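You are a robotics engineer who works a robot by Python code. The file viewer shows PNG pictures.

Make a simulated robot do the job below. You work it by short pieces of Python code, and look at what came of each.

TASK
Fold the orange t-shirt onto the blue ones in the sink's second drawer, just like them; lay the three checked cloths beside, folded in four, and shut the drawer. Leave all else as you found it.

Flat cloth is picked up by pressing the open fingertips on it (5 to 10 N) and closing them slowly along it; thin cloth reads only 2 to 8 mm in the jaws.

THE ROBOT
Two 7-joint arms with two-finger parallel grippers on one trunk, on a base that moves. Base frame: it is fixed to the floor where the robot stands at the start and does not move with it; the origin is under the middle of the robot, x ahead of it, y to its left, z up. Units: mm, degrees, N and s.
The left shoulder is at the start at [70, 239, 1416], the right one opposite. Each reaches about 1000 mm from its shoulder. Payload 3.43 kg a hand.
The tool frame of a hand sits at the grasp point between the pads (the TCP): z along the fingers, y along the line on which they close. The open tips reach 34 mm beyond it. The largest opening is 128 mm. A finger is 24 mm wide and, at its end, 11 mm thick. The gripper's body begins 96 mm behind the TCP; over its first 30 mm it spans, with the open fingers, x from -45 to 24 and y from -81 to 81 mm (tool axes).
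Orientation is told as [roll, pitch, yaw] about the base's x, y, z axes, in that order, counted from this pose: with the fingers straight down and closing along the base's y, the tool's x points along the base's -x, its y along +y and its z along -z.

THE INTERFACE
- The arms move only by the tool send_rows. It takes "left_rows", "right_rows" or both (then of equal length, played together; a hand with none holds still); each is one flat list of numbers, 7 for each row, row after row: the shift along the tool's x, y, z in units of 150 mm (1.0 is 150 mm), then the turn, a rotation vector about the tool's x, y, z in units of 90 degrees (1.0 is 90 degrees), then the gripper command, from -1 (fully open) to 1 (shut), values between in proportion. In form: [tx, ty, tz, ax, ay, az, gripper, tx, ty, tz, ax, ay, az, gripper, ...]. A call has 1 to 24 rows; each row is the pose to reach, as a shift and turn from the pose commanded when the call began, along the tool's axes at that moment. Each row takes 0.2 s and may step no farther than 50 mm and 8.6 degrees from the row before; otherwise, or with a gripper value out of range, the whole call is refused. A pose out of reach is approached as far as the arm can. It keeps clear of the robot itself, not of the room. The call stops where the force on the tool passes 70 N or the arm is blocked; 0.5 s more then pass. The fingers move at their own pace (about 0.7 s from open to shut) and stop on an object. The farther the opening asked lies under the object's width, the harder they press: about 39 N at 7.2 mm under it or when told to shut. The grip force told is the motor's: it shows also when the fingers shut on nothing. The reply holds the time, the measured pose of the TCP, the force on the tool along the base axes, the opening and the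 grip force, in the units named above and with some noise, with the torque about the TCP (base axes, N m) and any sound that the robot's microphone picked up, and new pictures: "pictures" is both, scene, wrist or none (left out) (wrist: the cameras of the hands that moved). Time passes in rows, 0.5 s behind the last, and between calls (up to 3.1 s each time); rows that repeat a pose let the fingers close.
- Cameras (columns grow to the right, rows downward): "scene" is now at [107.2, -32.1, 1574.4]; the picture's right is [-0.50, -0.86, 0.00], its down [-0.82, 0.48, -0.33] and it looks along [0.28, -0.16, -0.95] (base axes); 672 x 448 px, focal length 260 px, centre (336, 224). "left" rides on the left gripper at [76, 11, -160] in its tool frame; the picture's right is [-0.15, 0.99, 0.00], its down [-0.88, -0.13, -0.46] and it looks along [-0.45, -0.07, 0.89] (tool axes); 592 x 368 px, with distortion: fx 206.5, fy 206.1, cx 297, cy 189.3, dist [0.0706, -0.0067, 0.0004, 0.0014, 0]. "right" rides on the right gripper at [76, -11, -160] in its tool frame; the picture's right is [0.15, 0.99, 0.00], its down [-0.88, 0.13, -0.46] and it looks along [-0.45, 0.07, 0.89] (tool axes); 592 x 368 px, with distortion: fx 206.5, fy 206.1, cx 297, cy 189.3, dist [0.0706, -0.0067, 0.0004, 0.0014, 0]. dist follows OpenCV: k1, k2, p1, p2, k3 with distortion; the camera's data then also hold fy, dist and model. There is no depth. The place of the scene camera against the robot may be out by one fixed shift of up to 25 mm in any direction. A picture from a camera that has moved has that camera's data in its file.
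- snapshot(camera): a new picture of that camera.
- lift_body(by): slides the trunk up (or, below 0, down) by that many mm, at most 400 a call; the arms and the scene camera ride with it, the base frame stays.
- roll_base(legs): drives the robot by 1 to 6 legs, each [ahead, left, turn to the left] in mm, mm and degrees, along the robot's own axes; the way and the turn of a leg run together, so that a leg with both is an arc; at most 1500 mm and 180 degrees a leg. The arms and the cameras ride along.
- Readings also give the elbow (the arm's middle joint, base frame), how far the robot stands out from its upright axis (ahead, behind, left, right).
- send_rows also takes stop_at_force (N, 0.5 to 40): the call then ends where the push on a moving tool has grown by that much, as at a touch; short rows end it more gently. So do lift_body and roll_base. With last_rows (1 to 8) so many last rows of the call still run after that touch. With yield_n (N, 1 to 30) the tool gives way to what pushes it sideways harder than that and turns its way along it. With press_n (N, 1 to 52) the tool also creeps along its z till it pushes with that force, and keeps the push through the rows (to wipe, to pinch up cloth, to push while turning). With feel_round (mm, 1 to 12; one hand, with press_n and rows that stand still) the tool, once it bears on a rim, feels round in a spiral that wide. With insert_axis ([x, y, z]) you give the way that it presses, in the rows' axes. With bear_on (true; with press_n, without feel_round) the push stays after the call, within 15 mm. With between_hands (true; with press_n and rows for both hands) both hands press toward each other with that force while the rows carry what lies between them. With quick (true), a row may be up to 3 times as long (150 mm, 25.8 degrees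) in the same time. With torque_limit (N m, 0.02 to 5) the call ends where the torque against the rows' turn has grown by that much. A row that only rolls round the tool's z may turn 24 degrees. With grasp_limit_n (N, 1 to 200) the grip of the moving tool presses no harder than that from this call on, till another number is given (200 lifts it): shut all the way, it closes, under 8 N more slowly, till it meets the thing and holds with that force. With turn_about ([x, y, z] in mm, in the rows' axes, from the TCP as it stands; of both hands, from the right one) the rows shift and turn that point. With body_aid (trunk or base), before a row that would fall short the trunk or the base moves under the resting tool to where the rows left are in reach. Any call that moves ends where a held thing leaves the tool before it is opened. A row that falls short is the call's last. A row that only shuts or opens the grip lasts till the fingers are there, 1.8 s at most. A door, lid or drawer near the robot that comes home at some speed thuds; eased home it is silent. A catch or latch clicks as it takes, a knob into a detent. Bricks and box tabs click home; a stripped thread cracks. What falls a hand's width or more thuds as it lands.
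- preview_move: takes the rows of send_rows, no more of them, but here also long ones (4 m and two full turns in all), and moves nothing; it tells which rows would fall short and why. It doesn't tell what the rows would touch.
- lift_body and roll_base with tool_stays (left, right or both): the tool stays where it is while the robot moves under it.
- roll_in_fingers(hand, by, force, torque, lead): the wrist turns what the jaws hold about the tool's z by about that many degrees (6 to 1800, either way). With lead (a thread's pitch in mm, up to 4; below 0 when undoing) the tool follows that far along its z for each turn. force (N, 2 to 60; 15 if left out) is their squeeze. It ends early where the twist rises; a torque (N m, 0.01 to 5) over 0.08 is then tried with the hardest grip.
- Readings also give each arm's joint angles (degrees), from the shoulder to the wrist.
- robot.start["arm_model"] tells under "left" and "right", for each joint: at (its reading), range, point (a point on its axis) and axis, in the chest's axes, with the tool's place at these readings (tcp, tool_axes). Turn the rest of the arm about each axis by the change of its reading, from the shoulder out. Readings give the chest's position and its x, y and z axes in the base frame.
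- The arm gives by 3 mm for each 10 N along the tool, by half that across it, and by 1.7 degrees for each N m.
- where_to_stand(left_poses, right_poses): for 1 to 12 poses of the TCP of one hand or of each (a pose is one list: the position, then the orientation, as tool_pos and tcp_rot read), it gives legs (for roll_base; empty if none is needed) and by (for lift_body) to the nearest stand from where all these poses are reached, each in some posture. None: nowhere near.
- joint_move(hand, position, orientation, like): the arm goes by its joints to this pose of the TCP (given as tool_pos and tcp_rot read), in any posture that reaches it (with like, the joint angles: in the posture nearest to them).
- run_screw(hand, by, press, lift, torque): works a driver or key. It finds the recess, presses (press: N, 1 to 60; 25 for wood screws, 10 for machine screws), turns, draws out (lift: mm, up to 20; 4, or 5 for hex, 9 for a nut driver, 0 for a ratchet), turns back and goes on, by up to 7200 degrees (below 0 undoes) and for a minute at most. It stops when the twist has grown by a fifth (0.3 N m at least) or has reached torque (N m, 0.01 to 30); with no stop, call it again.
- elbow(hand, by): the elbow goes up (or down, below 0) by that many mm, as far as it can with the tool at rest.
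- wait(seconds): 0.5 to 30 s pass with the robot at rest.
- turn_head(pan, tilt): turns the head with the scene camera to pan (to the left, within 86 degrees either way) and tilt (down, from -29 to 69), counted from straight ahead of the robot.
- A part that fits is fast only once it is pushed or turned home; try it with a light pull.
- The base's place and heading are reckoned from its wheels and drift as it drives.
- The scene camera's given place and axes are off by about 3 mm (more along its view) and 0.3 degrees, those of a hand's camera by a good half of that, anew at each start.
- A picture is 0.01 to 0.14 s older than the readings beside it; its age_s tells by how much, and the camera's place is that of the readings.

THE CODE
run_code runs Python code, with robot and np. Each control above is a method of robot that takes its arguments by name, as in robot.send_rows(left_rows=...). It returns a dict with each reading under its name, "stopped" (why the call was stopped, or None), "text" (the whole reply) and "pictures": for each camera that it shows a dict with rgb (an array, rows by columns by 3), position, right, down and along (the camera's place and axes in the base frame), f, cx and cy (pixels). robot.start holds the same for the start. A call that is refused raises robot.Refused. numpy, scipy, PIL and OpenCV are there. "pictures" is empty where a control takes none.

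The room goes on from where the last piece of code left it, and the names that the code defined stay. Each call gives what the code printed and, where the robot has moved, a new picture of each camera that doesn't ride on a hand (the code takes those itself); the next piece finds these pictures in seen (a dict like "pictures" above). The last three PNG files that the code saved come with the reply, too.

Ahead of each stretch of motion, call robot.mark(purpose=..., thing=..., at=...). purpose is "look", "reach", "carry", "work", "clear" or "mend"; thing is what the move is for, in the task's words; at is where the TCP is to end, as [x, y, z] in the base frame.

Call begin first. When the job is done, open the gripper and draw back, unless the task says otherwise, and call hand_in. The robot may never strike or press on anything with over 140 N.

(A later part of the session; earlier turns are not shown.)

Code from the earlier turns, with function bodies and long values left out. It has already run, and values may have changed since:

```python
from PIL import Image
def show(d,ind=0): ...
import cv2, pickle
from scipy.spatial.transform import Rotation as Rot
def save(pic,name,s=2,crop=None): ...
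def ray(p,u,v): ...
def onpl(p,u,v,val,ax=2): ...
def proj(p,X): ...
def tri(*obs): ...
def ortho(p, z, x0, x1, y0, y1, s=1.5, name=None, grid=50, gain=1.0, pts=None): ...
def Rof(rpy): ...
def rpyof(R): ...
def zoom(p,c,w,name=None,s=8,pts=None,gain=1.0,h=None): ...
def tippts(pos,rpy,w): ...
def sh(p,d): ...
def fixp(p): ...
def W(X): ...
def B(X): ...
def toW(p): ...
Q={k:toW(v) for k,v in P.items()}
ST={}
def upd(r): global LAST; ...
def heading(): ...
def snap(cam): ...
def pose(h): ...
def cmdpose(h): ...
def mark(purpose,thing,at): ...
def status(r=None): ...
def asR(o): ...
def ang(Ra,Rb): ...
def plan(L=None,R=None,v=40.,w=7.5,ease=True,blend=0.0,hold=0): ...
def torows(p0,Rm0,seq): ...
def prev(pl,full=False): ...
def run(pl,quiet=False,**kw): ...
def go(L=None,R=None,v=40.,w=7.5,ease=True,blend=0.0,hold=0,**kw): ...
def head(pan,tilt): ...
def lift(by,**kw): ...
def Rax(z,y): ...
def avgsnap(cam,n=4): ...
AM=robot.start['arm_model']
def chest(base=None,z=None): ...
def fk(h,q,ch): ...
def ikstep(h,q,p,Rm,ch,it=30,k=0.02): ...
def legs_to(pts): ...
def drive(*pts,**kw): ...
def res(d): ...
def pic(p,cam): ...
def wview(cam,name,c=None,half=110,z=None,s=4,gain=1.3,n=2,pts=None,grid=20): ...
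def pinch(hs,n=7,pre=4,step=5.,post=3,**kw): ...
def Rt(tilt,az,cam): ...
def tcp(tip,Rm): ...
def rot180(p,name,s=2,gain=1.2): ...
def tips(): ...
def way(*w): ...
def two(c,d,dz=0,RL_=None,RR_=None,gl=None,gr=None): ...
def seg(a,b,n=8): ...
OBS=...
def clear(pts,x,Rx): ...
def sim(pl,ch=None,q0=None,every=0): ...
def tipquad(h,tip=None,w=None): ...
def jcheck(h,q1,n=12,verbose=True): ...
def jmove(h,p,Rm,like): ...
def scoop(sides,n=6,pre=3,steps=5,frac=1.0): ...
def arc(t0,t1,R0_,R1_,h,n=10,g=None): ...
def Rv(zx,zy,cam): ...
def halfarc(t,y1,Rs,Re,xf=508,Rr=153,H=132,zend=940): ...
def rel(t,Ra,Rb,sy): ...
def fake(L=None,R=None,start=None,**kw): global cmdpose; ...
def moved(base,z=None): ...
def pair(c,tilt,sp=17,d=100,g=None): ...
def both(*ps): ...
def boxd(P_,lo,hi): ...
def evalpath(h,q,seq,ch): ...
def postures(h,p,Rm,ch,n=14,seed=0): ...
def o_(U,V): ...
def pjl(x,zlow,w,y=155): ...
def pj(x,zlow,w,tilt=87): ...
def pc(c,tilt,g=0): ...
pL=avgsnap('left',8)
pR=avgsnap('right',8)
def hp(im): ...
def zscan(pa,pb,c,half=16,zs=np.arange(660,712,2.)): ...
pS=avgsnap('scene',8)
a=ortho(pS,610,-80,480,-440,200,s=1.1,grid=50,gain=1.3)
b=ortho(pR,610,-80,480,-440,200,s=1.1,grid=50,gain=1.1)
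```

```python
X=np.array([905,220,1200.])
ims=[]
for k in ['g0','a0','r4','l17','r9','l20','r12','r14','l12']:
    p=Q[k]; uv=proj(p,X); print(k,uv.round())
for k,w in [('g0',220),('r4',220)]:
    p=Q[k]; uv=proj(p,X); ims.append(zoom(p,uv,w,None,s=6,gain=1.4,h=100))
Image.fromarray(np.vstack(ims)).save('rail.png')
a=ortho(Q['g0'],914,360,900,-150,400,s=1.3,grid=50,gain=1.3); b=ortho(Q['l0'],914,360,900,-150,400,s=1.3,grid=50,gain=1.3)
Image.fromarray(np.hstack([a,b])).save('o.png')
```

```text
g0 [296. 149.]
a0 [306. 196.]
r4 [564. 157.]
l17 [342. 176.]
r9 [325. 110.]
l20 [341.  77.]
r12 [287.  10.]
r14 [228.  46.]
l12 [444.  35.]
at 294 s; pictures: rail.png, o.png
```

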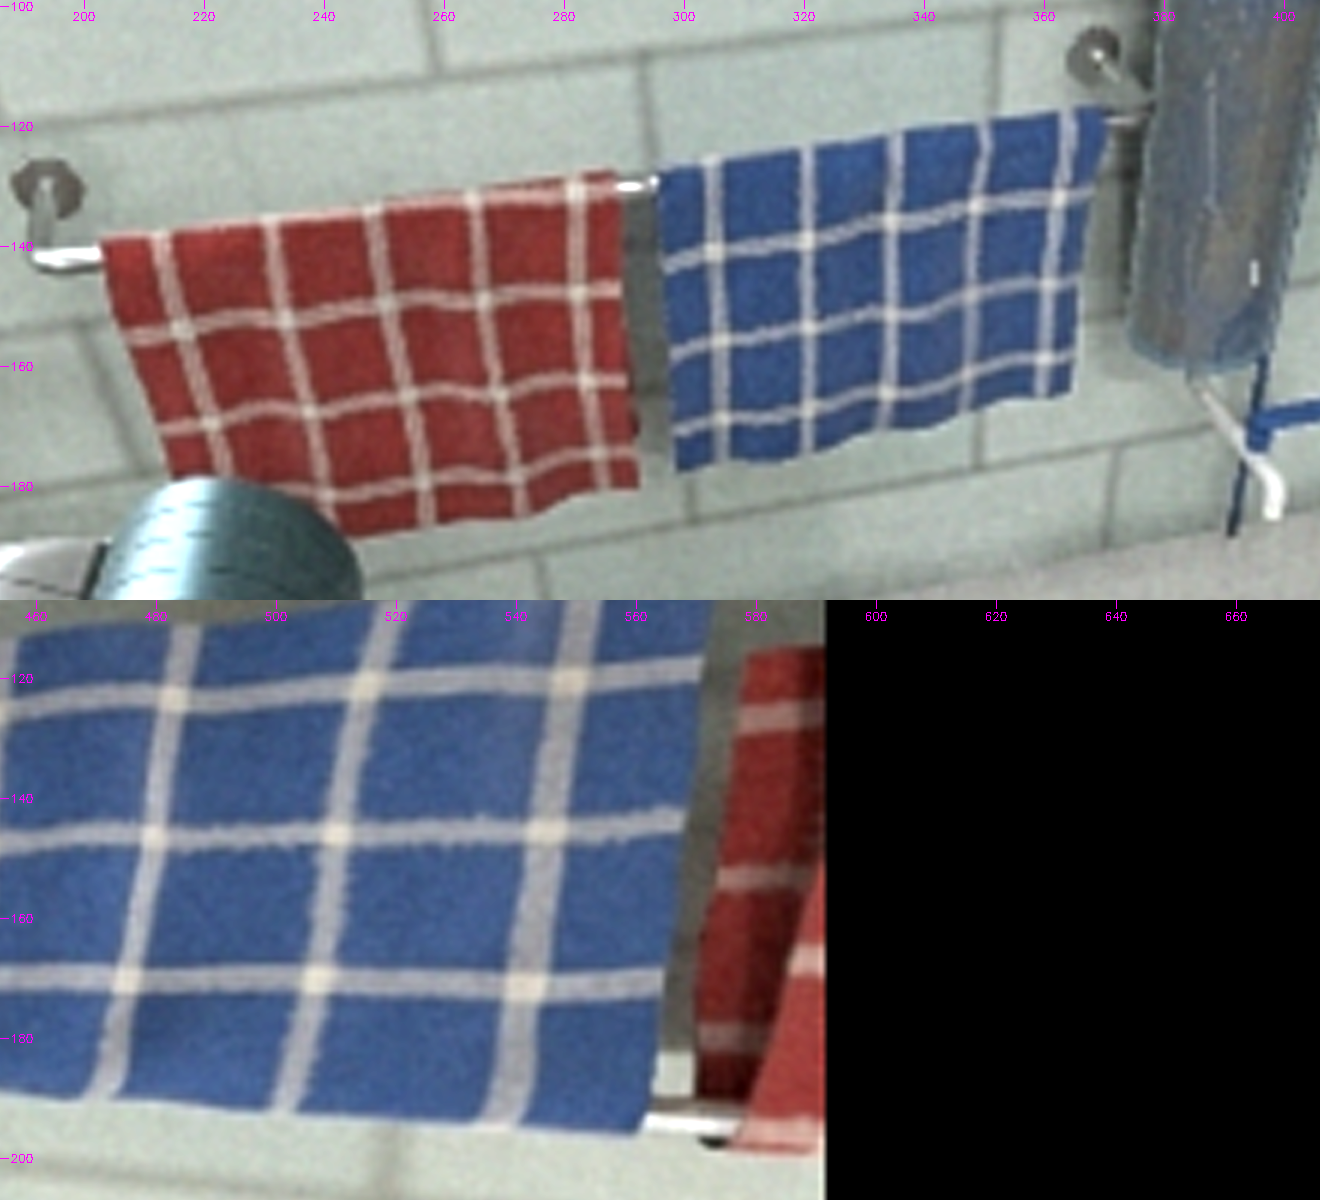

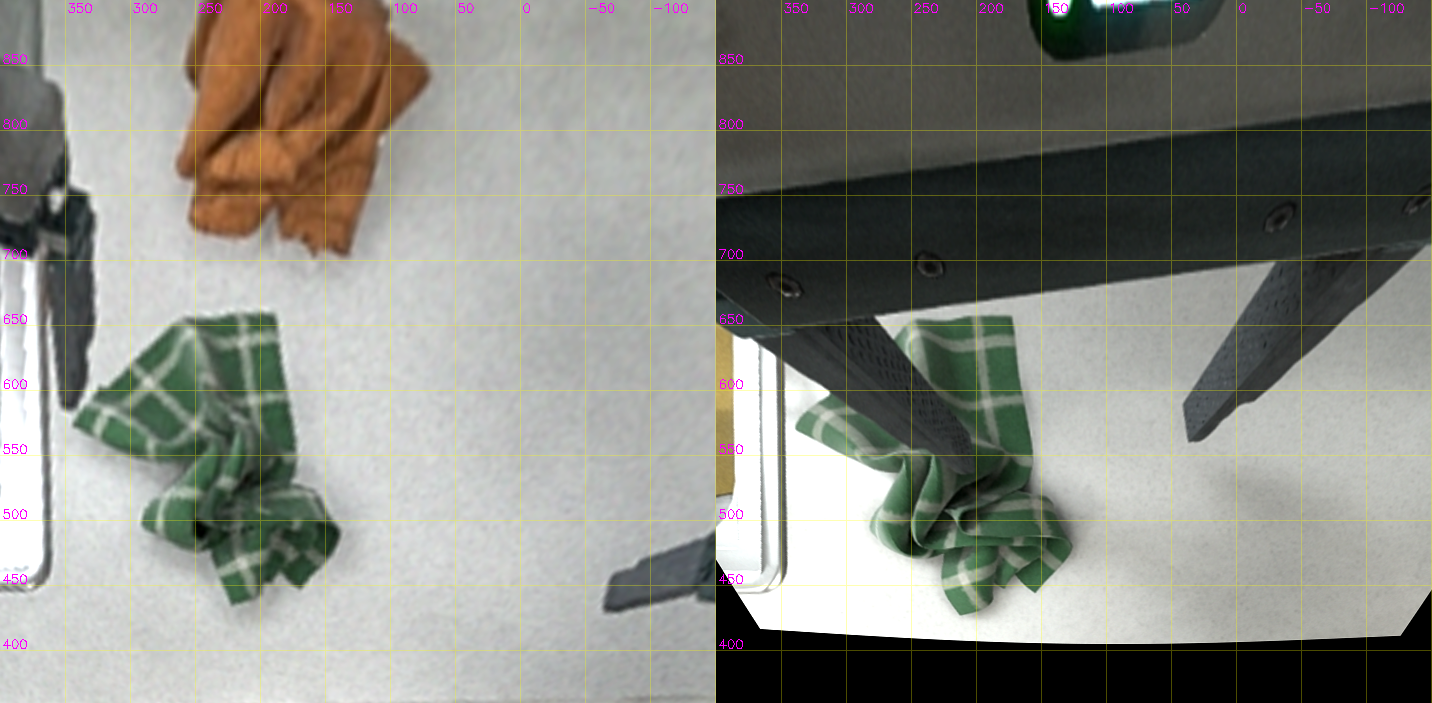

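```python
def front(p,x,y0,y1,z0,z1,s=2.5,name=None,grid=20,gain=1.3):
    ys=np.arange(y1,y0,-1/s); zs=np.arange(z1,z0,-1/s); Y,Z=np.meshgrid(ys,zs)
    uv=proj(p,np.stack([np.full_like(Y,x),Y,Z],-1)).astype(np.float32)
    im=np.clip(cv2.remap(p['rgb'],uv[...,0],uv[...,1],cv2.INTER_CUBIC).astype(float)*gain,0,255).astype(np.uint8); ov=im.copy()
    for z in range(int(np.ceil(z0/grid)*grid),int(z1),grid): cv2.line(ov,(0,int((z1-z)*s)),(im.shape[1],int((z1-z)*s)),(255,255,0),1)
    for y in range(int(np.ceil(y0/grid)*grid),int(y1),grid): cv2.line(ov,(int((y1-y)*s),0),(int((y1-y)*s),im.shape[0]),(255,255,0),1)
    im=cv2.addWeighted(ov,.25,im,.75,0)
    for z in range(int(np.ceil(z0/grid)*grid),int(z1),grid): cv2.putText(im,str(z),(2,int((z1-z)*s)-2),0,.4,(255,0,255),1)
    for y in range(int(np.ceil(y0/40)*40),int(y1),40): cv2.putText(im,str(y),(int((y1-y)*s)+2,12),0,.4,(255,0,255),1)
    if name: Image.fromarray(im).save(name+'.png')
    return im
ims=[front(Q[k],897,-70,510,1090,1310,s=2.2) for k in ['g0','r4','l17']]
Image.fromarray(np.vstack(ims)).save('rail.png')
print(tri((Q['g0'],305,141.2),(Q['r4'],542,171.5),(pS,270.5,110.8)))
print(tri((Q['g0'],320.5,139),(Q['r4'],507,170.5),(pS,283.7,110)))
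print(tri((Q['g0'],306.5,168.7),(Q['r4'],549,120.5),(pS,274,136.5)))
print(tri((Q['g0'],292,130),(Q['r4'],567,193.7),(pS,259,100.5)))
```

```text
(array([ 892.2,  186.8, 1231.6]), [array([ 1.2, -1.2]), array([-0.8, -0.6]), array([-1.3,  0.7])])
(array([ 890.5,  138.9, 1232.6]), [array([ 1.1, -1.2]), array([-0.6, -0.8]), array([-1.3,  0.6])])
(array([ 894.7,  190.4, 1132. ]), [array([ 0.9, -0.7]), array([-0.9, -0.3]), array([-1.1,  0.5])])
(array([ 894.9,  220.8, 1269.8]), [array([ 1.4, -1.1]), array([-0.8, -1. ]), array([-1.5,  0.4])])
at 294 s; pictures: rail.png
```

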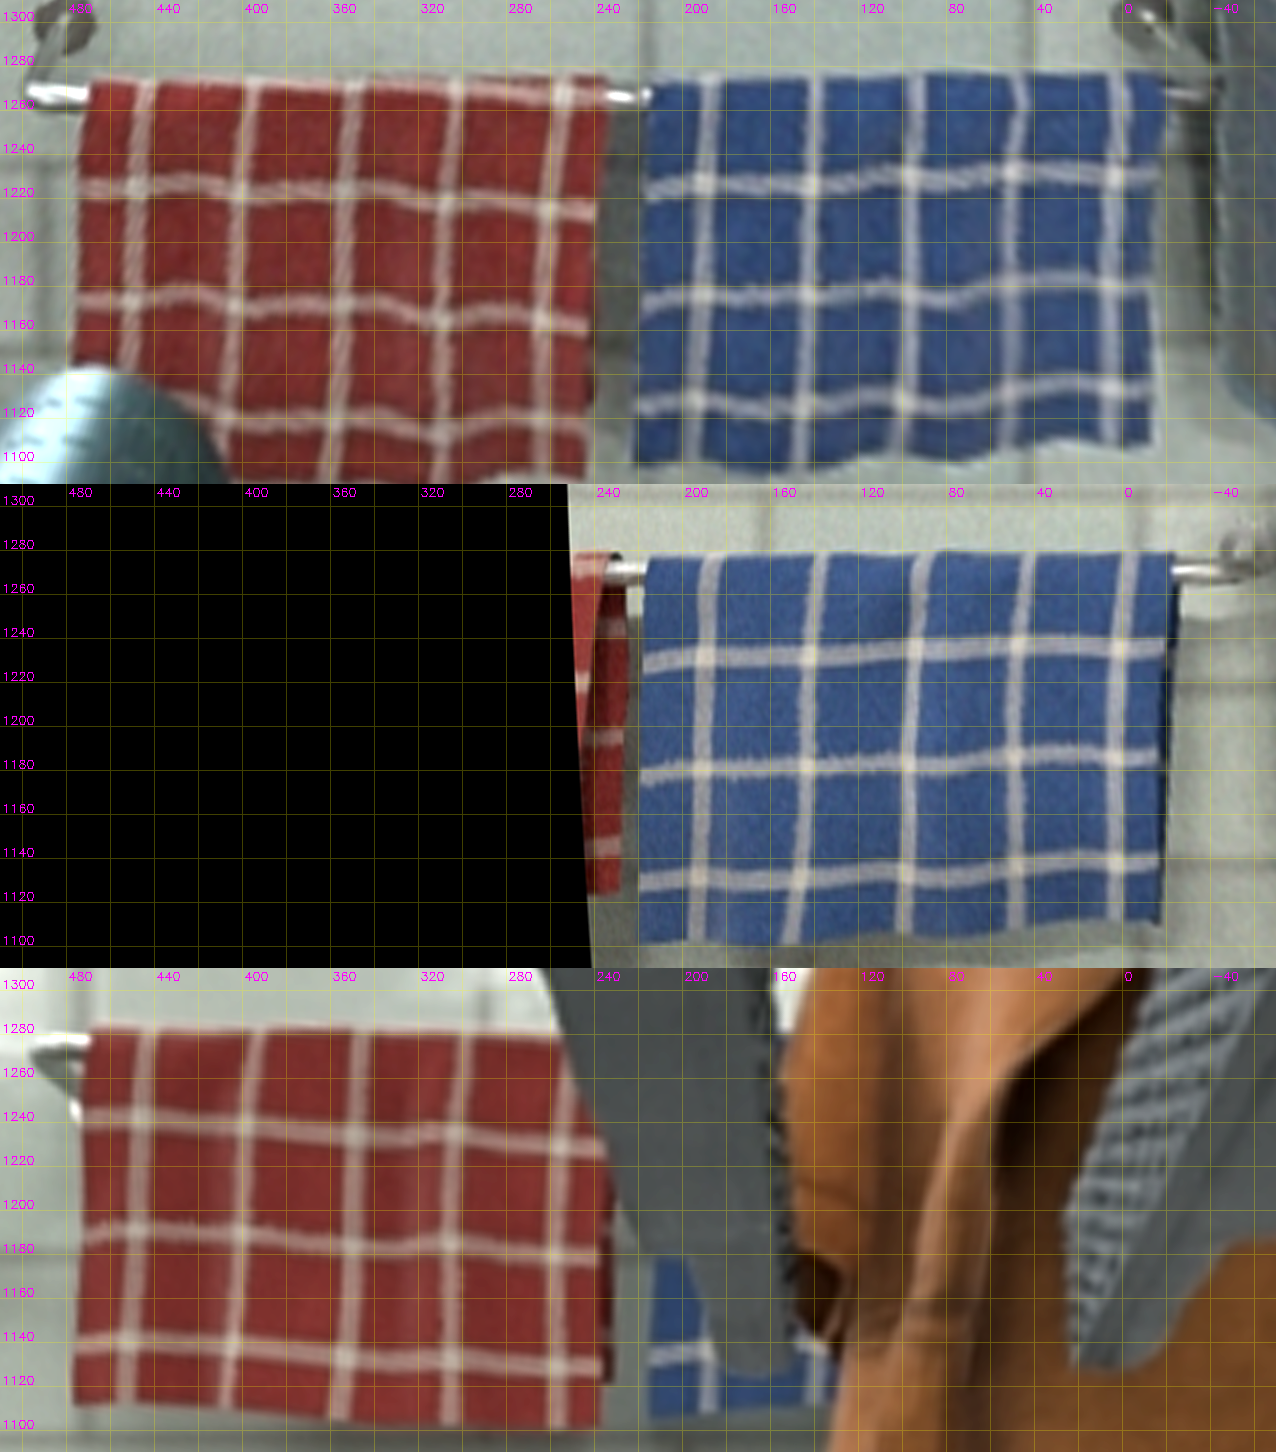

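```python
def railpair(yc,off,tilt=35,d=165,g=44,X=899,Z=1270,sp=0):
    o=[]
    for sy in(1,-1):
        Rm=Rot.from_euler('y',-tilt,degrees=True).as_matrix()@Rv(0,-sy*sp,90 if sy>0 else 270)
        o.append((np.array([X,yc+sy*d/2,Z])-off*Rm[:,2],Rm,g))
    return o
def xpair(c,lean,d=125,sp=10,g=None):
    # left hand far, right hand near, closing along y; lean toward +y
    c=np.array(c,float); o=[]
    for sx in(1,-1):
        Rm=Rot.from_euler('x',lean,degrees=True).as_matrix()@Rv(-sx*sp,0,0 if sx>0 else 180)
        o.append((tcp(c+[sx*d/2,0,0],Rm),Rm,g))
    return o
def seq_for(yr,sgn,yc=130,xd=170,tilt=35):
    P=[railpair(yr,120,tilt),railpair(yr,0,tilt),railpair(yr,110,tilt),pair((700,(yr+yc)/2,1300),20,0,165),pair((620,yc,1060),10,0,165),pair((500,yc,925),25,0,165),pair((490,yc,990),10,0,165),
       xpair((555,yc-sgn*105,990),0),xpair((555,yc-sgn*105,913),0),xpair((555,yc,1010),-sgn*8),xpair((555,yc+sgn*100,925),-sgn*18),xpair((555,yc+sgn*130,1000),-sgn*10)]
    L=[p[0] for p in P]; R=[p[1] for p in P]
    R+=way(((490,yc+sgn*58,980),Rv(0,0,270),30),((490,yc+sgn*58,912),Rv(0,0,270),30),((490,yc+sgn*58,1100),Rv(0,0,270),0),((230,-200,1080),Rv(8,0,220),0),((xd,-310,770),Rv(10,0,180),0),((xd,-190,620),Rv(10,-10,180),0),((xd,-190,900),Rv(10,-10,180),0))
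    return L,R
st={h:cmdpose(h) for h in('left','right')}
up=pair((300,-20,1250),35,0,165)
q0=sim(plan(**both(up)))
st2={}
for base in [(30,350,-25),(50,365,-15),(55,370,-8),(45,350,-20)]:
  for cz in (1416,):
    ch=chest(base,cz); print('BASE',base,cz)
    for yr,sgn in((356,1),(356,-1),(99,1)):
        L,R=seq_for(yr,sgn)
        for h,s in(('left',L),('right',R)):
            x,Rx,_,_=fk(h,q0[h],ch)
            pl=fake(**{h[0].upper():s},start={h:(x,Rx)})
            e,jm,w,q=evalpath(h,q0[h],pl[h],ch); print('  ',yr,sgn,h,'err %.0f jm %.0f'%(e,jm),{k:round(v) for k,v in w.items() if v<90},q.round().astype(int))
```

```text
l 11 [ 280.   62. 1278.] err 0 0 elb [ 318.  352. 1445.] sw 391 [  93   16  -83  130   67 -113   29]
  max err 0 clear {'counter': 83}
r 11 [ 280. -102. 1278.] err 0 0 elb [  94. -405. 1328.] sw 361 [  74   34  -59  135   59 -108  -17]
  max err 0 clear {'oven': 88, 'counter': 83}
  arm-arm axis dist 165
BASE (30, 350, -25) 1416
   356 1 left err 0 jm 2 {'tap': 71, 'rail': 88} [  62   40  -74  100   81  -83 -100]
   356 1 right err 1050 jm 2 {'ovenhandle': 59, 'oven': 54, 'rail': 84, 'counter': -65} [  64    5  -68   49  160  -92 -159]
   356 -1 left err 12 jm 2 {'tap': 67, 'rail': 88} [  76  -17  -84   20   80  -94 -117]
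   356 -1 right err 194 jm 2 {'ovenhandle': 59, 'oven': 54, 'rail': 84} [ 45  80 -95 132  32 -62  47]
   99 1 left err 0 jm 2 {'tap': 74, 'rail': 88} [  60   40  -70  100   79  -86 -100]
   99 1 right err 4 jm 2 {'ovenhandle': 59, 'oven': 54, 'filter': 82, 'rail': 88} [ 13  78 -58 132  34 -66  39]
BASE (50, 365, -15) 1416
   356 1 left err 44 jm 2 {'tap': 78, 'rail': 81} [  68   26  -81   93   82  -82 -101]
   356 1 right err 18 jm 2 {'ovenhandle': 54, 'oven': 54, 'rail': 81} [ 18  93 -81 134  20 -50  60]
   356 -1 left err 200 jm 2 {'tap': 80, 'rail': 81} [  76  -21  -89   15   82  -93 -118]
   356 -1 right err 0 jm 2 {'ovenhandle': 59, 'oven': 54, 'rail': 81} [-14  93 -51 134  18 -49  63]
   99 1 left err 48 jm 2 {'tap': 78, 'rail': 86} [  67   26  -79   93   81  -83 -101]
   99 1 right err 18 jm 2 {'ovenhandle': 55, 'oven': 54, 'filter': 82, 'rail': 89} [ 17  93 -80 134  20 -50  60]
BASE (55, 370, -8) 1416
   356 1 left err 219 jm 2 {'rail': 82} [  71   16  -86   87   84  -81 -104]
   356 1 right err 50 jm 2 {'ovenhandle': 43, 'oven': 54} [  30   98 -104  134    8  -45   73]
   356 -1 left err 291 jm 2 {'rail': 77} [  75  -21  -89   24   81  -94 -113]
   356 -1 right err 12 jm 2 {'ovenhandle': 59, 'oven': 54} [  9  98 -84 134   5 -44  78]
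   99 1 left err 219 jm 2 {} [  71   16  -86   87   84  -81 -104]
   99 1 right err 50 jm 2 {'ovenhandle': 43, 'oven': 54, 'filter': 82, 'rail': 87} [  30   98 -104  134    8  -45   73]
BASE (45, 350, -20) 1416
   356 1 left err 1 jm 2 {'tap': 72, 'rail': 81} [  63   34  -75   99   80  -85 -100]
   356 1 right err 2 jm 2 {'ovenhandle': 59, 'oven': 54} [ 16  86 -71 135  26 -58  51]
   356 -1 left err 117 jm 2 {'tap': 68, 'rail': 81} [  76  -21  -88   15   83  -93 -119]
   356 -1 right err 0 jm 2 {'ovenhandle': 59, 'oven': 54} [-25  83 -27 135  28 -61  45]
   99 1 left err 1 jm 2 {'tap': 74, 'rail': 88} [  61   33  -71   99   78  -88 -100]
   99 1 right err 2 jm 2 {'ovenhandle': 59, 'oven': 54, 'filter': 82, 'rail': 89} [ 15  86 -71 135  26 -58  51]
at 294 s; pictures: none, as the robot has not moved
```

```python
def walk(h,q,wps,ch,show=True,start=None):
    x,Rx,_,_=fk(h,q,ch); cur=start or (x,Rx); lo,hi=np.array(AM[h]['range']).T; E=0; JM=99
    for wp in wps:
        pl=fake(**{h[0].upper():[wp]},start={h:cur},ease=False); e,jm,w,q=evalpath(h,q,pl[h],ch); cur=wp[:2]; E=max(E,e); JM=min(JM,jm)
        pts=fk(h,q,ch)[2]
        if show: print('  ',h[0],wp[0].round(),'e %.0f jm %.0f'%(e,jm),'sw %.0f'%np.linalg.norm(pts[5]-pts[1]),'elb',pts[3].round(),q.round().astype(int),{k:round(v) for k,v in w.items() if v<70})
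    return q,E,JM
up=pair((400,-20,1130),50,0,165)
q0=sim(plan(**both(pair((285,-35,990),15,8,140),up)))
for base,cz,tilt in [((45,350,-20),1455,45),((45,350,-20),1416,55)]:
    ch=chest(base,cz); print('BASE',base,cz,tilt)
    for yr in (356,99):
        L,R=seq_for(yr,1,tilt=tilt)
        walk('left',q0['left'],L if yr==99 else L[:4],ch); walk('right',q0['right'],R if yr==99 else R[:4],ch)
```

```text
] e 0 jm 4 sw 473 elb [ 571.  746. 1403.] [ 77  51 -61 115  45 -99 -20] {}
   l [ 899.  438. 1270.] e 0 jm 20 sw 551 elb [ 573.  728. 1365.] [ 70  48 -63  99  38 -84 -26] {}
   l [ 821.  438. 1348.] e 0 jm 17 sw 479 elb [ 571.  745. 1398.] [ 76  50 -60 114  44 -98 -21] {}
   l [ 688.  326. 1332.] e 0 jm 2 sw 482 elb [ 612.  638. 1426.] [  83   36  -64  113   72 -113   -2] {}
   r [ 814.  274. 1355.] e 0 jm 16 sw 646 elb [ 448.   31. 1396.] [ 80  -7 -63  76  36 -86 -40] {}
   r [ 899.  274. 1270.] e 0 jm 8 sw 725 elb [ 452.   91. 1384.] [ 78 -15 -66  49  35 -66 -49] {}
   r [ 821.  274. 1348.] e 0 jm 12 sw 652 elb [ 449.   35. 1393.] [ 79  -7 -63  74  35 -84 -41] {}
   r [ 688.  160. 1332.] e 0 jm 7 sw 590 elb [ 419.  -67. 1389.] [  79    7  -57   90   60 -108  -41] {}
   l [ 814.  182. 1355.] e 0 jm 4 sw 589 elb [ 617.  499. 1410.] [  82   17  -67   90   35 -104  -14] {}
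   l [ 899.  182. 1270.] e 0 jm 14 sw 654 elb [ 609.  490. 1371.] [ 77  16 -69  74  30 -88 -21] {}
   l [ 821.  182. 1348.] e 0 jm 11 sw 594 elb [ 616.  498. 1402.] [  81   17  -67   89   34 -104  -16] {}
   l [ 688.  197. 1332.] e 0 jm 2 sw 554 elb [ 620.  512. 1431.] [  85   19  -67   98   66 -113    0] {}
   l [ 614.  212. 1093.] e 0 jm 2 sw 525 elb [ 567.  541. 1245.] [  57   20  -67  105   52 -107    1] {}
   l [486. 212. 956.] e 0 jm 8 sw 483 elb [ 493.  533. 1149.] [  43   16  -86  113   20 -106   17] {}
   l [ 484.  212. 1023.] e 0 jm 5 sw 465 elb [ 519.  532. 1177.] [  47   17  -75  116   43 -110   15] {}
   l [ 623.   25. 1023.] e 0 jm 8 sw 734 elb [ 527.  331. 1298.] [  67   -8  -75   45   71  -89 -110] {}
   l [623.  25. 946.] e 0 jm 9 sw 758 elb [ 492.  300. 1276.] [  63  -14  -77   28   69  -81 -119] {}
   l [ 623.  135. 1043.] e 0 jm 19 sw 634 elb [ 573.  492. 1264.] [  61   14  -72   79   72  -88 -101] {}
   l [623. 240. 957.] e 0 jm 30 sw 597 elb [ 539.  624. 1212.] [  49   30  -69   89   71  -74 -111] {}
   l [ 623.  266. 1033.] e 0 jm 29 sw 565 elb [ 564.  629. 1255.] [  56   32  -69   96   74  -86 -103] {}
   r [ 814.   16. 1355.] e 0 jm 24 sw 628 elb [ 378. -143. 1394.] [ 79  18 -60  81  49 -76 -56] {}
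   r [ 899.   16. 1270.] e 0 jm 31 sw 709 elb [ 413.  -75. 1375.] [ 77   8 -62  56  47 -61 -66] {}
   r [ 821.   16. 1348.] e 0 jm 35 sw 634 elb [ 380. -138. 1391.] [ 79  18 -60  79  49 -75 -57] {}
   r [ 688.   32. 1332.] e 0 jm 14 sw 591 elb [ 368. -159. 1410.] [  81   21  -60   90   67 -101  -50] {}
   r [ 614.   48. 1093.] e 0 jm 14 sw 562 elb [ 315. -164. 1275.] [ 61  25 -68  97  58 -94 -46] {}
   r [486.  48. 956.] e 0 jm 24 sw 461 elb [ 164. -207. 1188.] [ 39  39 -75 117  27 -76 -34] {}
   r [ 484.   48. 1023.] e 0 jm 23 sw 463 elb [ 223. -207. 1227.] [ 50  35 -72 117  50 -92 -37] {}
   r [ 487.   25. 1023.] e 0 jm 13 sw 468 elb [ 186. -170. 1161.] [  36   31  -51  116   43 -102   39] {}
   r [487.  25. 946.] e 0 jm 17 sw 506 elb [ 161. -153. 1135.] [ 30  30 -53 108  37 -93  35] {}
   r [ 487.  135. 1043.] e 0 jm 2 sw 460 elb [ 275. -106. 1170.] [  45   19  -67  117   39 -113   57] {}
   r [487. 240. 957.] e 0 jm 2 sw 544 elb [ 306.    6. 1141.] [  42    3  -82  100   26 -113   63] {}
   r [ 487.  266. 1033.] e 0 jm 2 sw 504 elb [ 346.   -8. 1187.] [  50    3  -81  109   40 -113   72] {}
   r [ 490.  188. 1014.] e 0 jm 3 sw 513 elb [ 331. -110. 1235.] [ 57  17 -83 107  59 -95 -23] {}
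   r [490. 188. 946.] e 0 jm 22 sw 544 elb [ 314. -100. 1205.] [ 53  16 -86 101  54 -89 -27] {}
   r [ 490.  188. 1134.] e 0 jm 11 sw 477 elb [ 364. -117. 1298.] [  67   16  -77  114   72 -104  -17] {}
   r [ 225. -200. 1114.] e 0 jm 3 sw 359 elb [-106. -308. 1463.] [ 40  94 -64 136  70 -64 -13] {'ovenhandle': 69}
   r [ 164. -310.  803.] e 0 jm 12 sw 594 elb [ -54. -300. 1324.] [ 22  75 -82  89  62 -24   9] {'ovenhandle': 59, 'oven': 54}
   r [ 164. -184.  653.] e 0 jm 55 sw 631 elb [ -45. -209. 1167.] [  5  52 -70  80  12 -35  47] {}
   r [ 164. -184.  933.] e 0 jm 14 sw 394 elb [ -91. -303. 1369.] [  8  82 -65 130  23 -57  50] {}
BASE (45, 350, -20) 1416 55
   l [ 801.  438. 1339.] e 0 jm 3 sw 434 elb [ 566.  757. 1370.] [ 78  53 -64 122  36 -99 -16] {}
   l [ 899.  438. 1270.] e 0 jm 22 sw 525 elb [ 569.  740. 1337.] [ 72  50 -66 104  30 -82 -21] {}
   l [ 809.  438. 1333.] e 0 jm 17 sw 441 elb [ 566.  756. 1364.] [ 76  52 -63 121  36 -98 -16] {}
   l [ 688.  326. 1332.] e 0 jm 2 sw 492 elb [ 613.  637. 1423.] [  89   36  -66  111   76 -113   -1] {}
   r [ 801.  274. 1339.] e 0 jm 19 sw 607 elb [ 442.   10. 1341.] [ 78  -4 -64  86  27 -85 -35] {}
   r [ 899.  274. 1270.] e 0 jm 12 sw 699 elb [ 449.   65. 1335.] [ 77 -11 -67  59  26 -65 -42] {}
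   r [ 809.  274. 1333.] e 0 jm 15 sw 614 elb [ 442.   14. 1339.] [ 77  -4 -65  84  27 -83 -36] {}
   r [ 688.  160. 1332.] e 0 jm 5 sw 598 elb [ 424.  -63. 1378.] [  82    6  -56   88   62 -110  -41] {}
   l [ 801.  182. 1339.] e 0 jm 3 sw 558 elb [ 618.  505. 1377.] [  83   18  -71   97   28 -106  -10] {}
   l [ 899.  182. 1270.] e 0 jm 15 sw 632 elb [ 613.  500. 1342.] [ 78  17 -72  80  22 -88 -16] {}
   l [ 809.  182. 1333.] e 0 jm 10 sw 564 elb [ 617.  504. 1368.] [  82   18  -70   96   26 -105  -12] {}
   l [ 688.  197. 1332.] e 0 jm 2 sw 562 elb [ 620.  511. 1429.] [  90   19  -68   97   71 -113    0] {}
   l [ 614.  212. 1093.] e 0 jm 2 sw 517 elb [ 583.  539. 1238.] [  63   21  -68  106   57 -108    4] {}
   l [486. 212. 956.] e 0 jm 6 sw 461 elb [ 522.  521. 1142.] [  49   16  -89  117   27 -109   23] {}
   l [ 484.  212. 1023.] e 0 jm 4 sw 450 elb [ 545.  524. 1173.] [  53   17  -76  119   49 -111   20] {}
   l [ 623.   25. 1023.] e 0 jm 6 sw 724 elb [ 539.  339. 1275.] [  69   -7  -75   49   73  -92 -107] {}
   l [623.  25. 946.] e 0 jm 13 sw 745 elb [ 513.  320. 1247.] [  65  -10  -77   38   70  -85 -113] {}
   l [ 623.  135. 1043.] e 0 jm 21 sw 624 elb [ 582.  494. 1243.] [ 64  15 -71  82  75 -91 -99] {}
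   l [623. 240. 957.] e 0 jm 27 sw 580 elb [ 548.  630. 1188.] [  51   31  -68   93   73  -77 -109] {}
   l [ 623.  266. 1033.] e 0 jm 26 sw 553 elb [ 572.  630. 1232.] [  59   33  -68   99   77  -89 -101] {}
   r [ 801.   16. 1339.] e 0 jm 23 sw 588 elb [ 357. -166. 1339.] [ 77  23 -59  91  42 -72 -50] {}
   r [ 899.   16. 1270.] e 0 jm 35 sw 682 elb [ 398. -100. 1327.] [ 76  12 -62  65  40 -56 -60] {}
   r [ 809.   16. 1333.] e 0 jm 39 sw 595 elb [ 360. -162. 1337.] [ 76  22 -60  89  41 -71 -51] {}
   r [ 688.   32. 1332.] e 0 jm 12 sw 599 elb [ 373. -156. 1400.] [  85   20  -60   88   70 -103  -50] {}
   r [ 614.   48. 1093.] e 0 jm 13 sw 554 elb [ 323. -170. 1258.] [ 65  25 -67  98  61 -97 -45] {}
   r [486.  48. 956.] e 0 jm 21 sw 437 elb [ 175. -216. 1166.] [ 43  39 -74 122  31 -80 -33] {}
   r [ 484.   48. 1023.] e 0 jm 20 sw 448 elb [ 234. -214. 1207.] [ 53  36 -70 120  54 -95 -35] {}
   r [ 487.   25. 1023.] e 0 jm 10 sw 453 elb [ 203. -184. 1146.] [  41   32  -52  119   48 -105   43] {}
   r [487.  25. 946.] e 0 jm 14 sw 486 elb [ 175. -167. 1114.] [ 34  31 -54 112  41 -97  38] {}
   r [ 487.  135. 1043.] e 0 jm 2 sw 446 elb [ 304. -124. 1175.] [  53   20  -71  120   47 -113   64] {}
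   r [487. 240. 957.] e 0 jm 2 sw 525 elb [ 346.  -10. 1149.] [  51    4  -88  104   37 -113   72] {}
   r [ 487.  266. 1033.] e 0 jm 2 sw 490 elb [ 375.  -17. 1190.] [  58    3  -83  112   49 -113   78] {}
   r [ 490.  188. 1014.] e 0 jm 3 sw 498 elb [ 344. -116. 1221.] [ 61  17 -83 110  64 -97 -21] {}
   r [490. 188. 946.] e 0 jm 20 sw 525 elb [ 327. -108. 1188.] [ 56  17 -86 104  58 -92 -24] {}
   r [ 490.  188. 1134.] e 0 jm 10 sw 472 elb [ 375. -120. 1290.] [  71   16  -76  115   77 -105  -15] {}
   r [ 225. -200. 1114.] e 2 jm 2 sw 349 elb [-117. -304. 1436.] [ 46  96 -63 137  76 -68 -15] {'ovenhandle': 60}
   r [ 164. -310.  803.] e 0 jm 9 sw 568 elb [ -63. -308. 1318.] [ 27  79 -85  95  62 -26  11] {'ovenhandle': 59, 'oven': 54}
   r [ 164. -184.  653.] e 0 jm 48 sw 595 elb [ -41. -238. 1162.] [  9  57 -77  89  11 -38  53] {}
   r [ 164. -184.  933.] e 0 jm 9 sw 365 elb [ -92. -309. 1364.] [ 17  86 -72 135  26 -58  51] {}
at 294 s; pictures: none, as the robot has not moved
```

```python
pl=plan(**both(pair((262,-40,960),12,10,135,48),pair((390,-10,1110),45,0,165,44)),blend=1.5)
sim(pl); r=prev(pl)
if 'every row is in reach' in r['text']:
    mark('reach','blue checked cloth',pl['right'][-1][0]); run(pl)
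    lift(40)
    p=drive((-100,300,-14),(45,360,-20))
```

```text
l 8 [ 366.   72. 1134.] err 0 0 elb [ 283.  396. 1250.] sw 433 [  66   21  -82  122   24 -111    6]
  max err 0 clear {'counter': 82}
r 8 [ 366.  -92. 1134.] err 0 0 elb [  54. -385. 1212.] sw 427 [ 55  33 -66 124  25 -88 -27]
  max err 0 clear {'counter': 81}
  arm-arm axis dist 165
every row is in reach
  > left joints allow a turn about the tool's z of: [230.0, -170.0]
  > right joints allow a turn about the tool's z of: [180.0, -210.0]
L [ 366.1   72.3 1133.9] rpy [ 45.    0.3 -90.1] w 44.5 gf 0.1 F [ 0.5 -0.9  1.9] elb [ 275.  395. 1234.] q [  63   21  -79  123   22 -113    3]
R [ 366.4  -92.8 1134.4] rpy [-45.    0.   89.9] w 44.5 gf 0.1 F [0.8 0.5 0.8] elb [  54. -384. 1211.] q [ 55  33 -66 124  25 -89 -27]
t 296.8 base [-230.  134.] -11.9 chest z 1415.4
L [ 365.7   72.2 1173.3] rpy [ 44.9   0.3 -90.1] w 44.5 gf 0.1 F [-0.1 -0.5  1.5] elb [ 275.  395. 1275.] q [  63   21  -80  123   22 -113    4]
R [ 365.9  -92.4 1173.4] rpy [-45.    0.   89.9] w 44.5 gf 0.0 F [1.6 0.6 0.6] elb [  54. -385. 1254.] q [ 56  33 -67 124  25 -89 -26]
t 297.8 base [-230.  134.] -11.9 chest z 1455.7
L [ 625.5  213.1 1174.5] rpy [ 45.    0.1 -98. ] w 44.5 gf 0.0 F [-0.2 -0.9  1.1] elb [ 580.  546. 1275.] q [  63   21  -80  123   22 -113    4]
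R [ 603.2   50.  1174.7] rpy [-45.1   0.   82.1] w 44.5 gf 0.2 F [1.6 0.4 1. ] elb [ 255. -197. 1254.] q [ 56  33 -67 124  25 -89 -26]
t 301.2 base [ 45. 356.] -20.1 chest z 1455.6
at 301 s; pictures: scene
```

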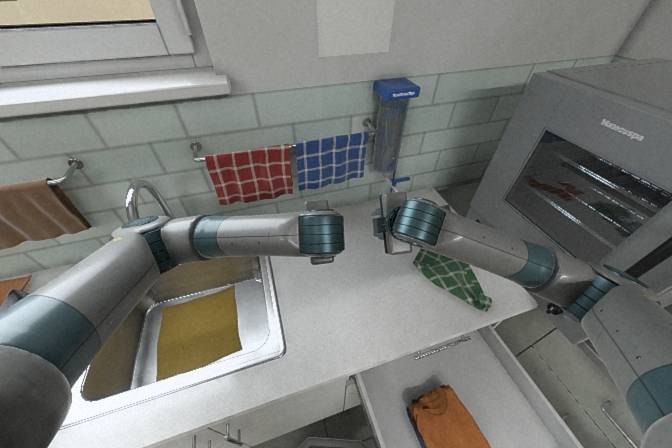

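```python
pS=avgsnap('scene',5); pL=avgsnap('left',4); pR=avgsnap('right',4); Q['S301']=pS; Q['L301']=pL; Q['R301']=pR
ims=[front(p,893,-70,510,1090,1310,s=2.2) for p in (pS,pL,pR)]
Image.fromarray(np.vstack(ims)).save('rail.png'); save(pL,'l',2); save(pR,'r',2)
```

```text
at 301 s; pictures: rail.png, l.png, r.png
```

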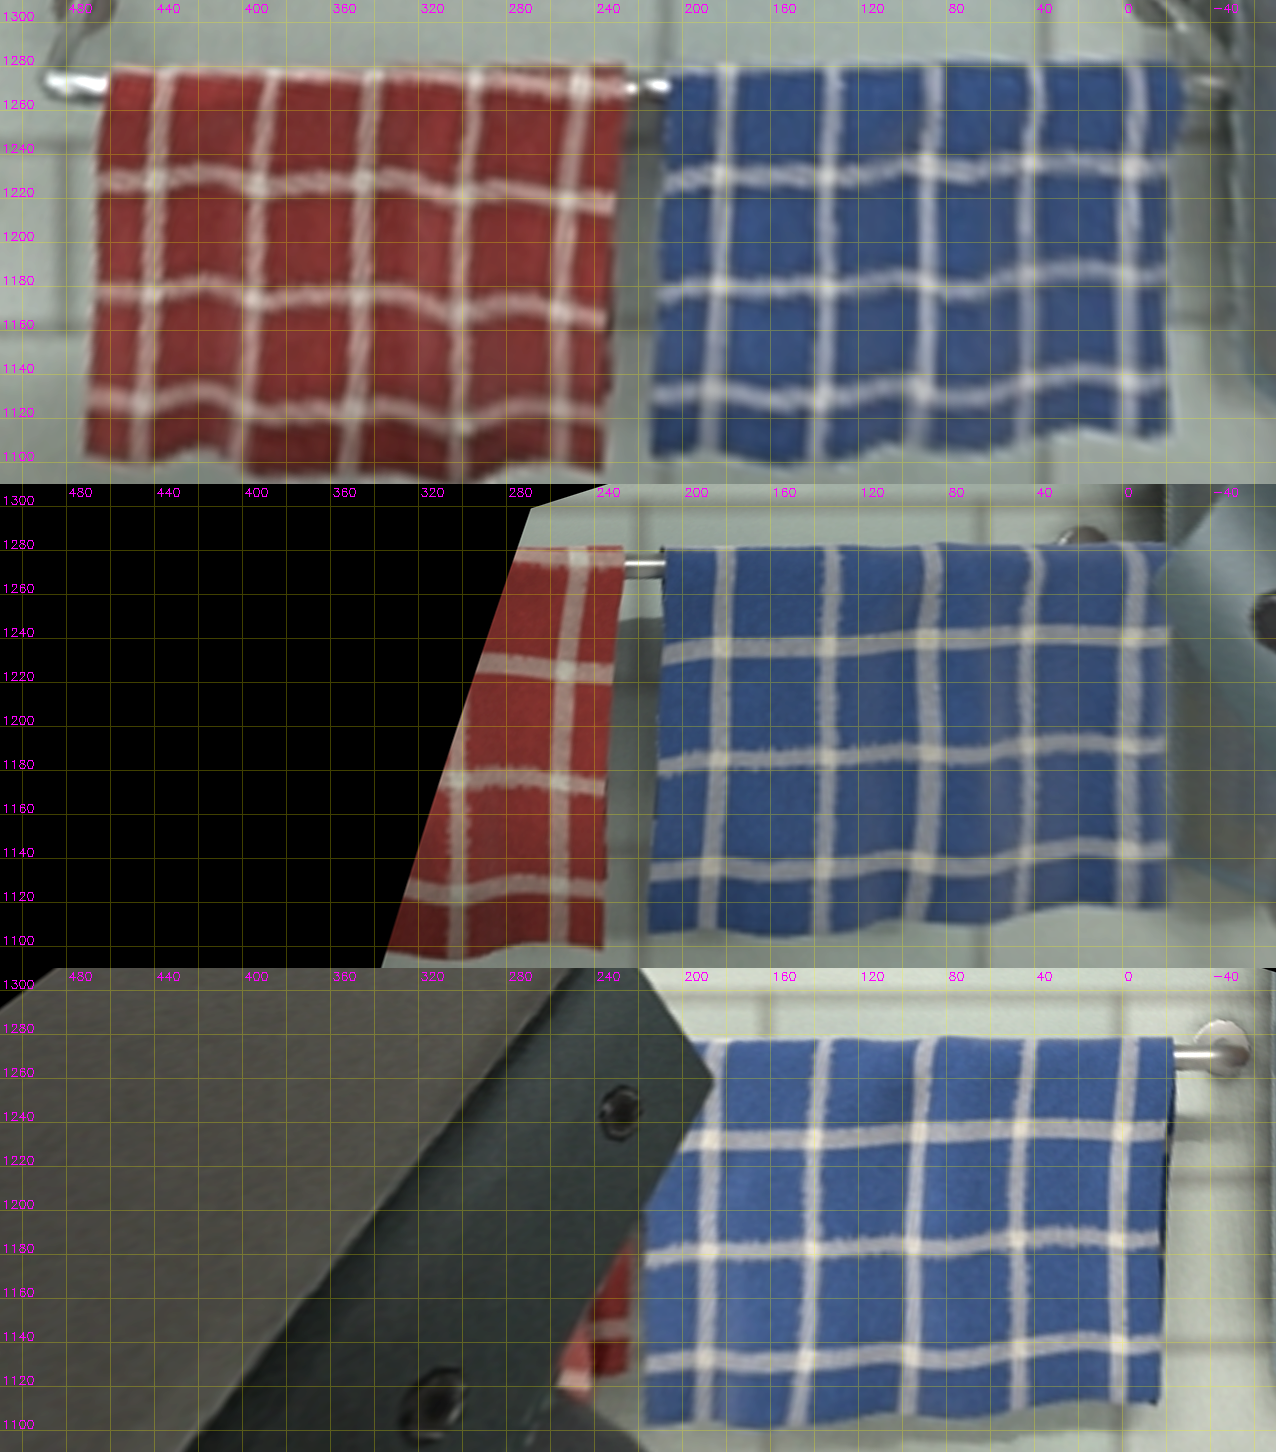

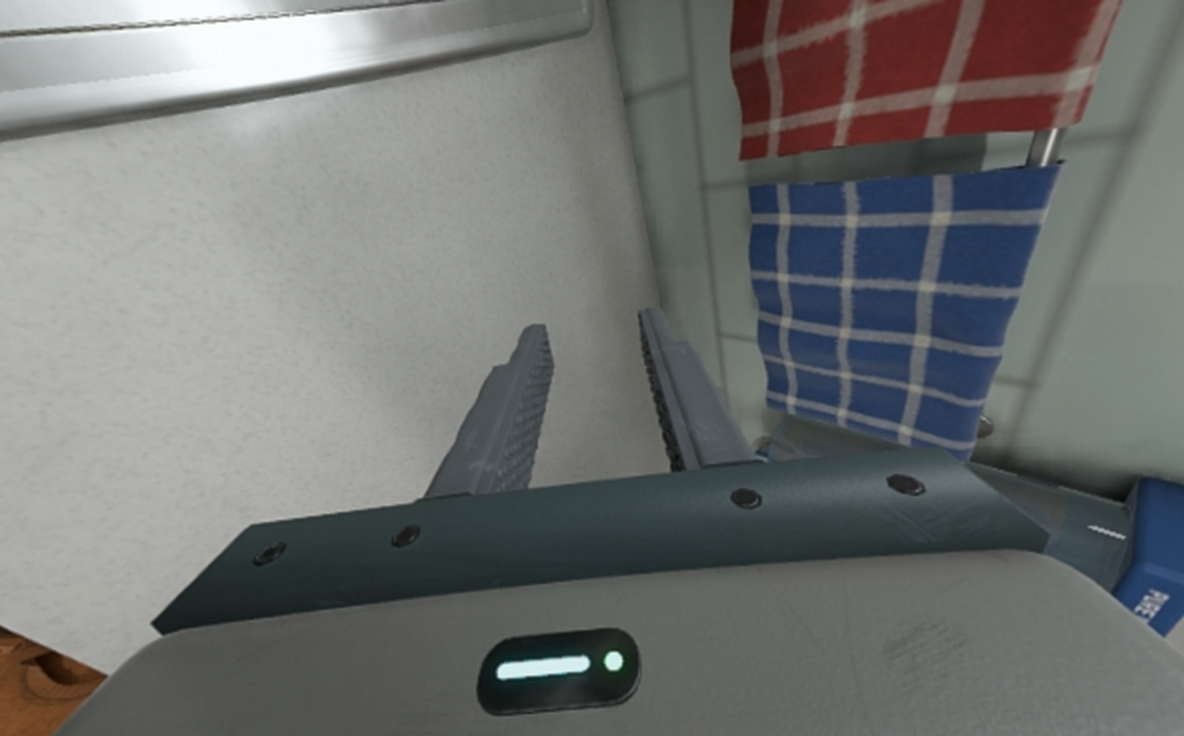

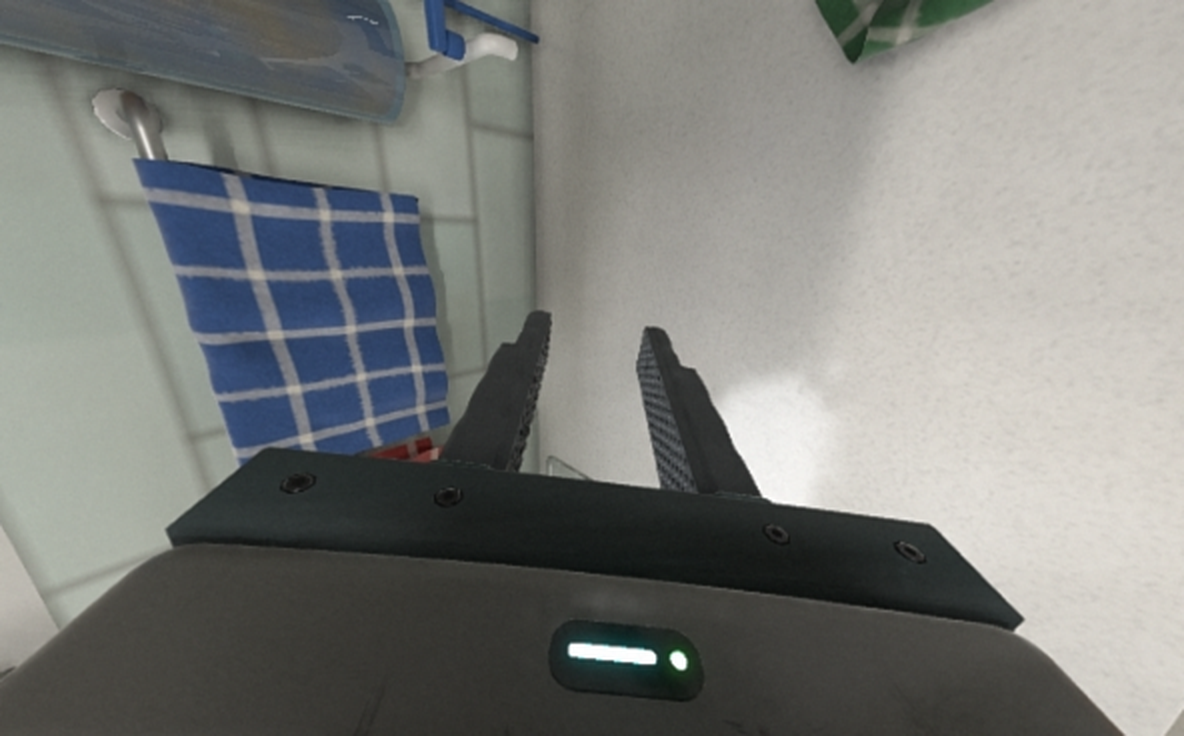

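```python
a=zoom(Q['S301'],(392,140),80,None,s=6,gain=1.6,h=140); b=zoom(Q['S294'],(352,108),80,None,s=6,gain=1.6,h=140)
Image.fromarray(np.hstack([a,b])).save('o.png'); f=OBS['filter']; print(f.min(0),f.max(0))
```

```text
[ 850. -140. 1060.] [ 900. -130. 1440.]
at 301 s; pictures: o.png
```

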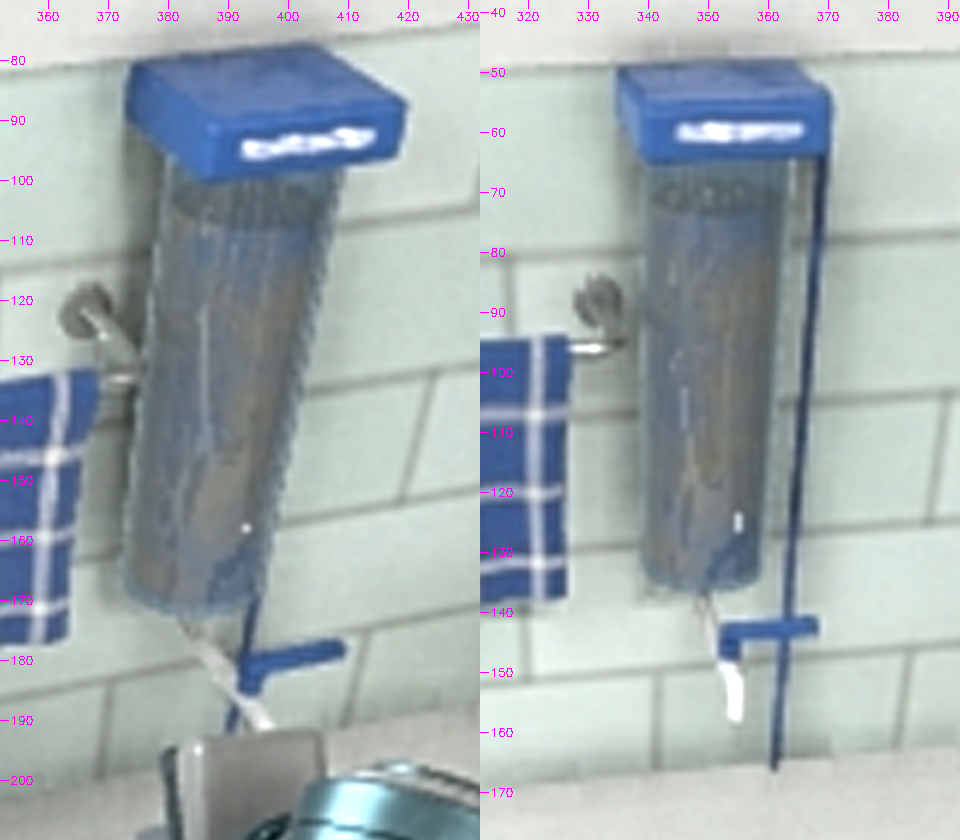

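```python
A_,B_=Q['S301'],Q['S294']
print(tri((A_,386.5,91.5),(B_,339.5,55.5))); print(tri((A_,386,100),(B_,339.5,65))); print(tri((A_,420,87.5),(B_,370,54.5))); print(tri((A_,374,80.5),(B_,335,49.5))); print(tri((A_,393.5,181),(B_,353.5,143.5)))
pg=railpair(95,19+55,45,X=898,Z=1271.5,d=160)
pl=plan(**both(pg)); sim(pl)
for h,p_ in zip('LR',railpair(95,19,45,X=898,Z=1271.5,d=160)): print(h,'cam',(p_[0]+p_[1]@[76,0,-160]).round(),'body',(p_[0]+p_[1]@[24,81,-96]).round(),(p_[0]+p_[1]@[24,-81,-96]).round())
```

```text
(array([ 890.9,  -70.8, 1396.3]), [array([ 0.3, -0.8]), array([-0.2,  0.7])])
(array([ 890.3,  -71.7, 1371. ]), [array([-0.,  0.]), array([ 0., -0.])])
(array([ 883.5, -172.7, 1398.4]), [array([ 0.1, -0.3]), array([-0.1,  0.3])])
(array([ 986.1,  -71.4, 1396.3]), [array([0., 0.]), array([0., 0.])])
(array([ 853.1, -124.7, 1098.9]), [array([ 0.1, -0.2]), array([-0.1,  0.2])])
l 8 [ 846.  175. 1324.] err 0 0 elb [ 609.  486. 1376.] sw 619 [  77   14  -63   83   28 -100  -20]
  max err 1 clear {'tap': 93}
r 8 [ 846.   15. 1324.] err 0 0 elb [ 387. -121. 1386.] sw 657 [ 78  16 -61  73  48 -71 -60]
  max err 1 clear {'ovenhandle': 99}
  arm-arm axis dist 160
L cam [ 771.  251. 1398.] body [ 874.  199. 1410.] [ 759.  199. 1296.]
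R cam [ 771.  -61. 1398.] body [ 759.   -9. 1296.] [ 874.   -9. 1410.]
at 301 s; pictures: none, as the robot has not moved
```

```python
mark('reach','blue checked cloth',pg[1][0]); r=prev(pl)
run(pl)
pL=avgsnap('left',3); pR=avgsnap('right',3); Q['La']=pL; Q['Ra']=pR
pts=[[898,y,1271.5] for y in range(-40,260,20)]
a=zoom(pL,(300,130),260,None,s=3,gain=1.3,pts=pts,h=240); b=zoom(pR,(296,130),260,None,s=3,gain=1.3,pts=pts,h=240)
Image.fromarray(np.hstack([a,b])).save('o.png')
```

```text
every row is in reach
  > left joints allow a turn about the tool's z of: [180.0, -240.0]
  > right joints allow a turn about the tool's z of: [280.0, -120.0]
L [ 846.   175.7 1323.4] rpy [ 45.   -0.1 -90. ] w 44.5 gf 0.0 F [ 0.4 -0.5  1.3] elb [ 613.  498. 1399.] q [ 81  16 -69  85  33 -99 -16]
R [ 846.6   14.3 1323.3] rpy [-44.9  -0.   89.8] w 44.5 gf 0.1 F [1.6 0.1 0.3] elb [ 385. -122. 1385.] q [ 78  16 -61  74  48 -72 -59]
t 303.7 base [ 45. 356.] -20.1 chest z 1455.4
at 304 s; pictures: scene, o.png
```

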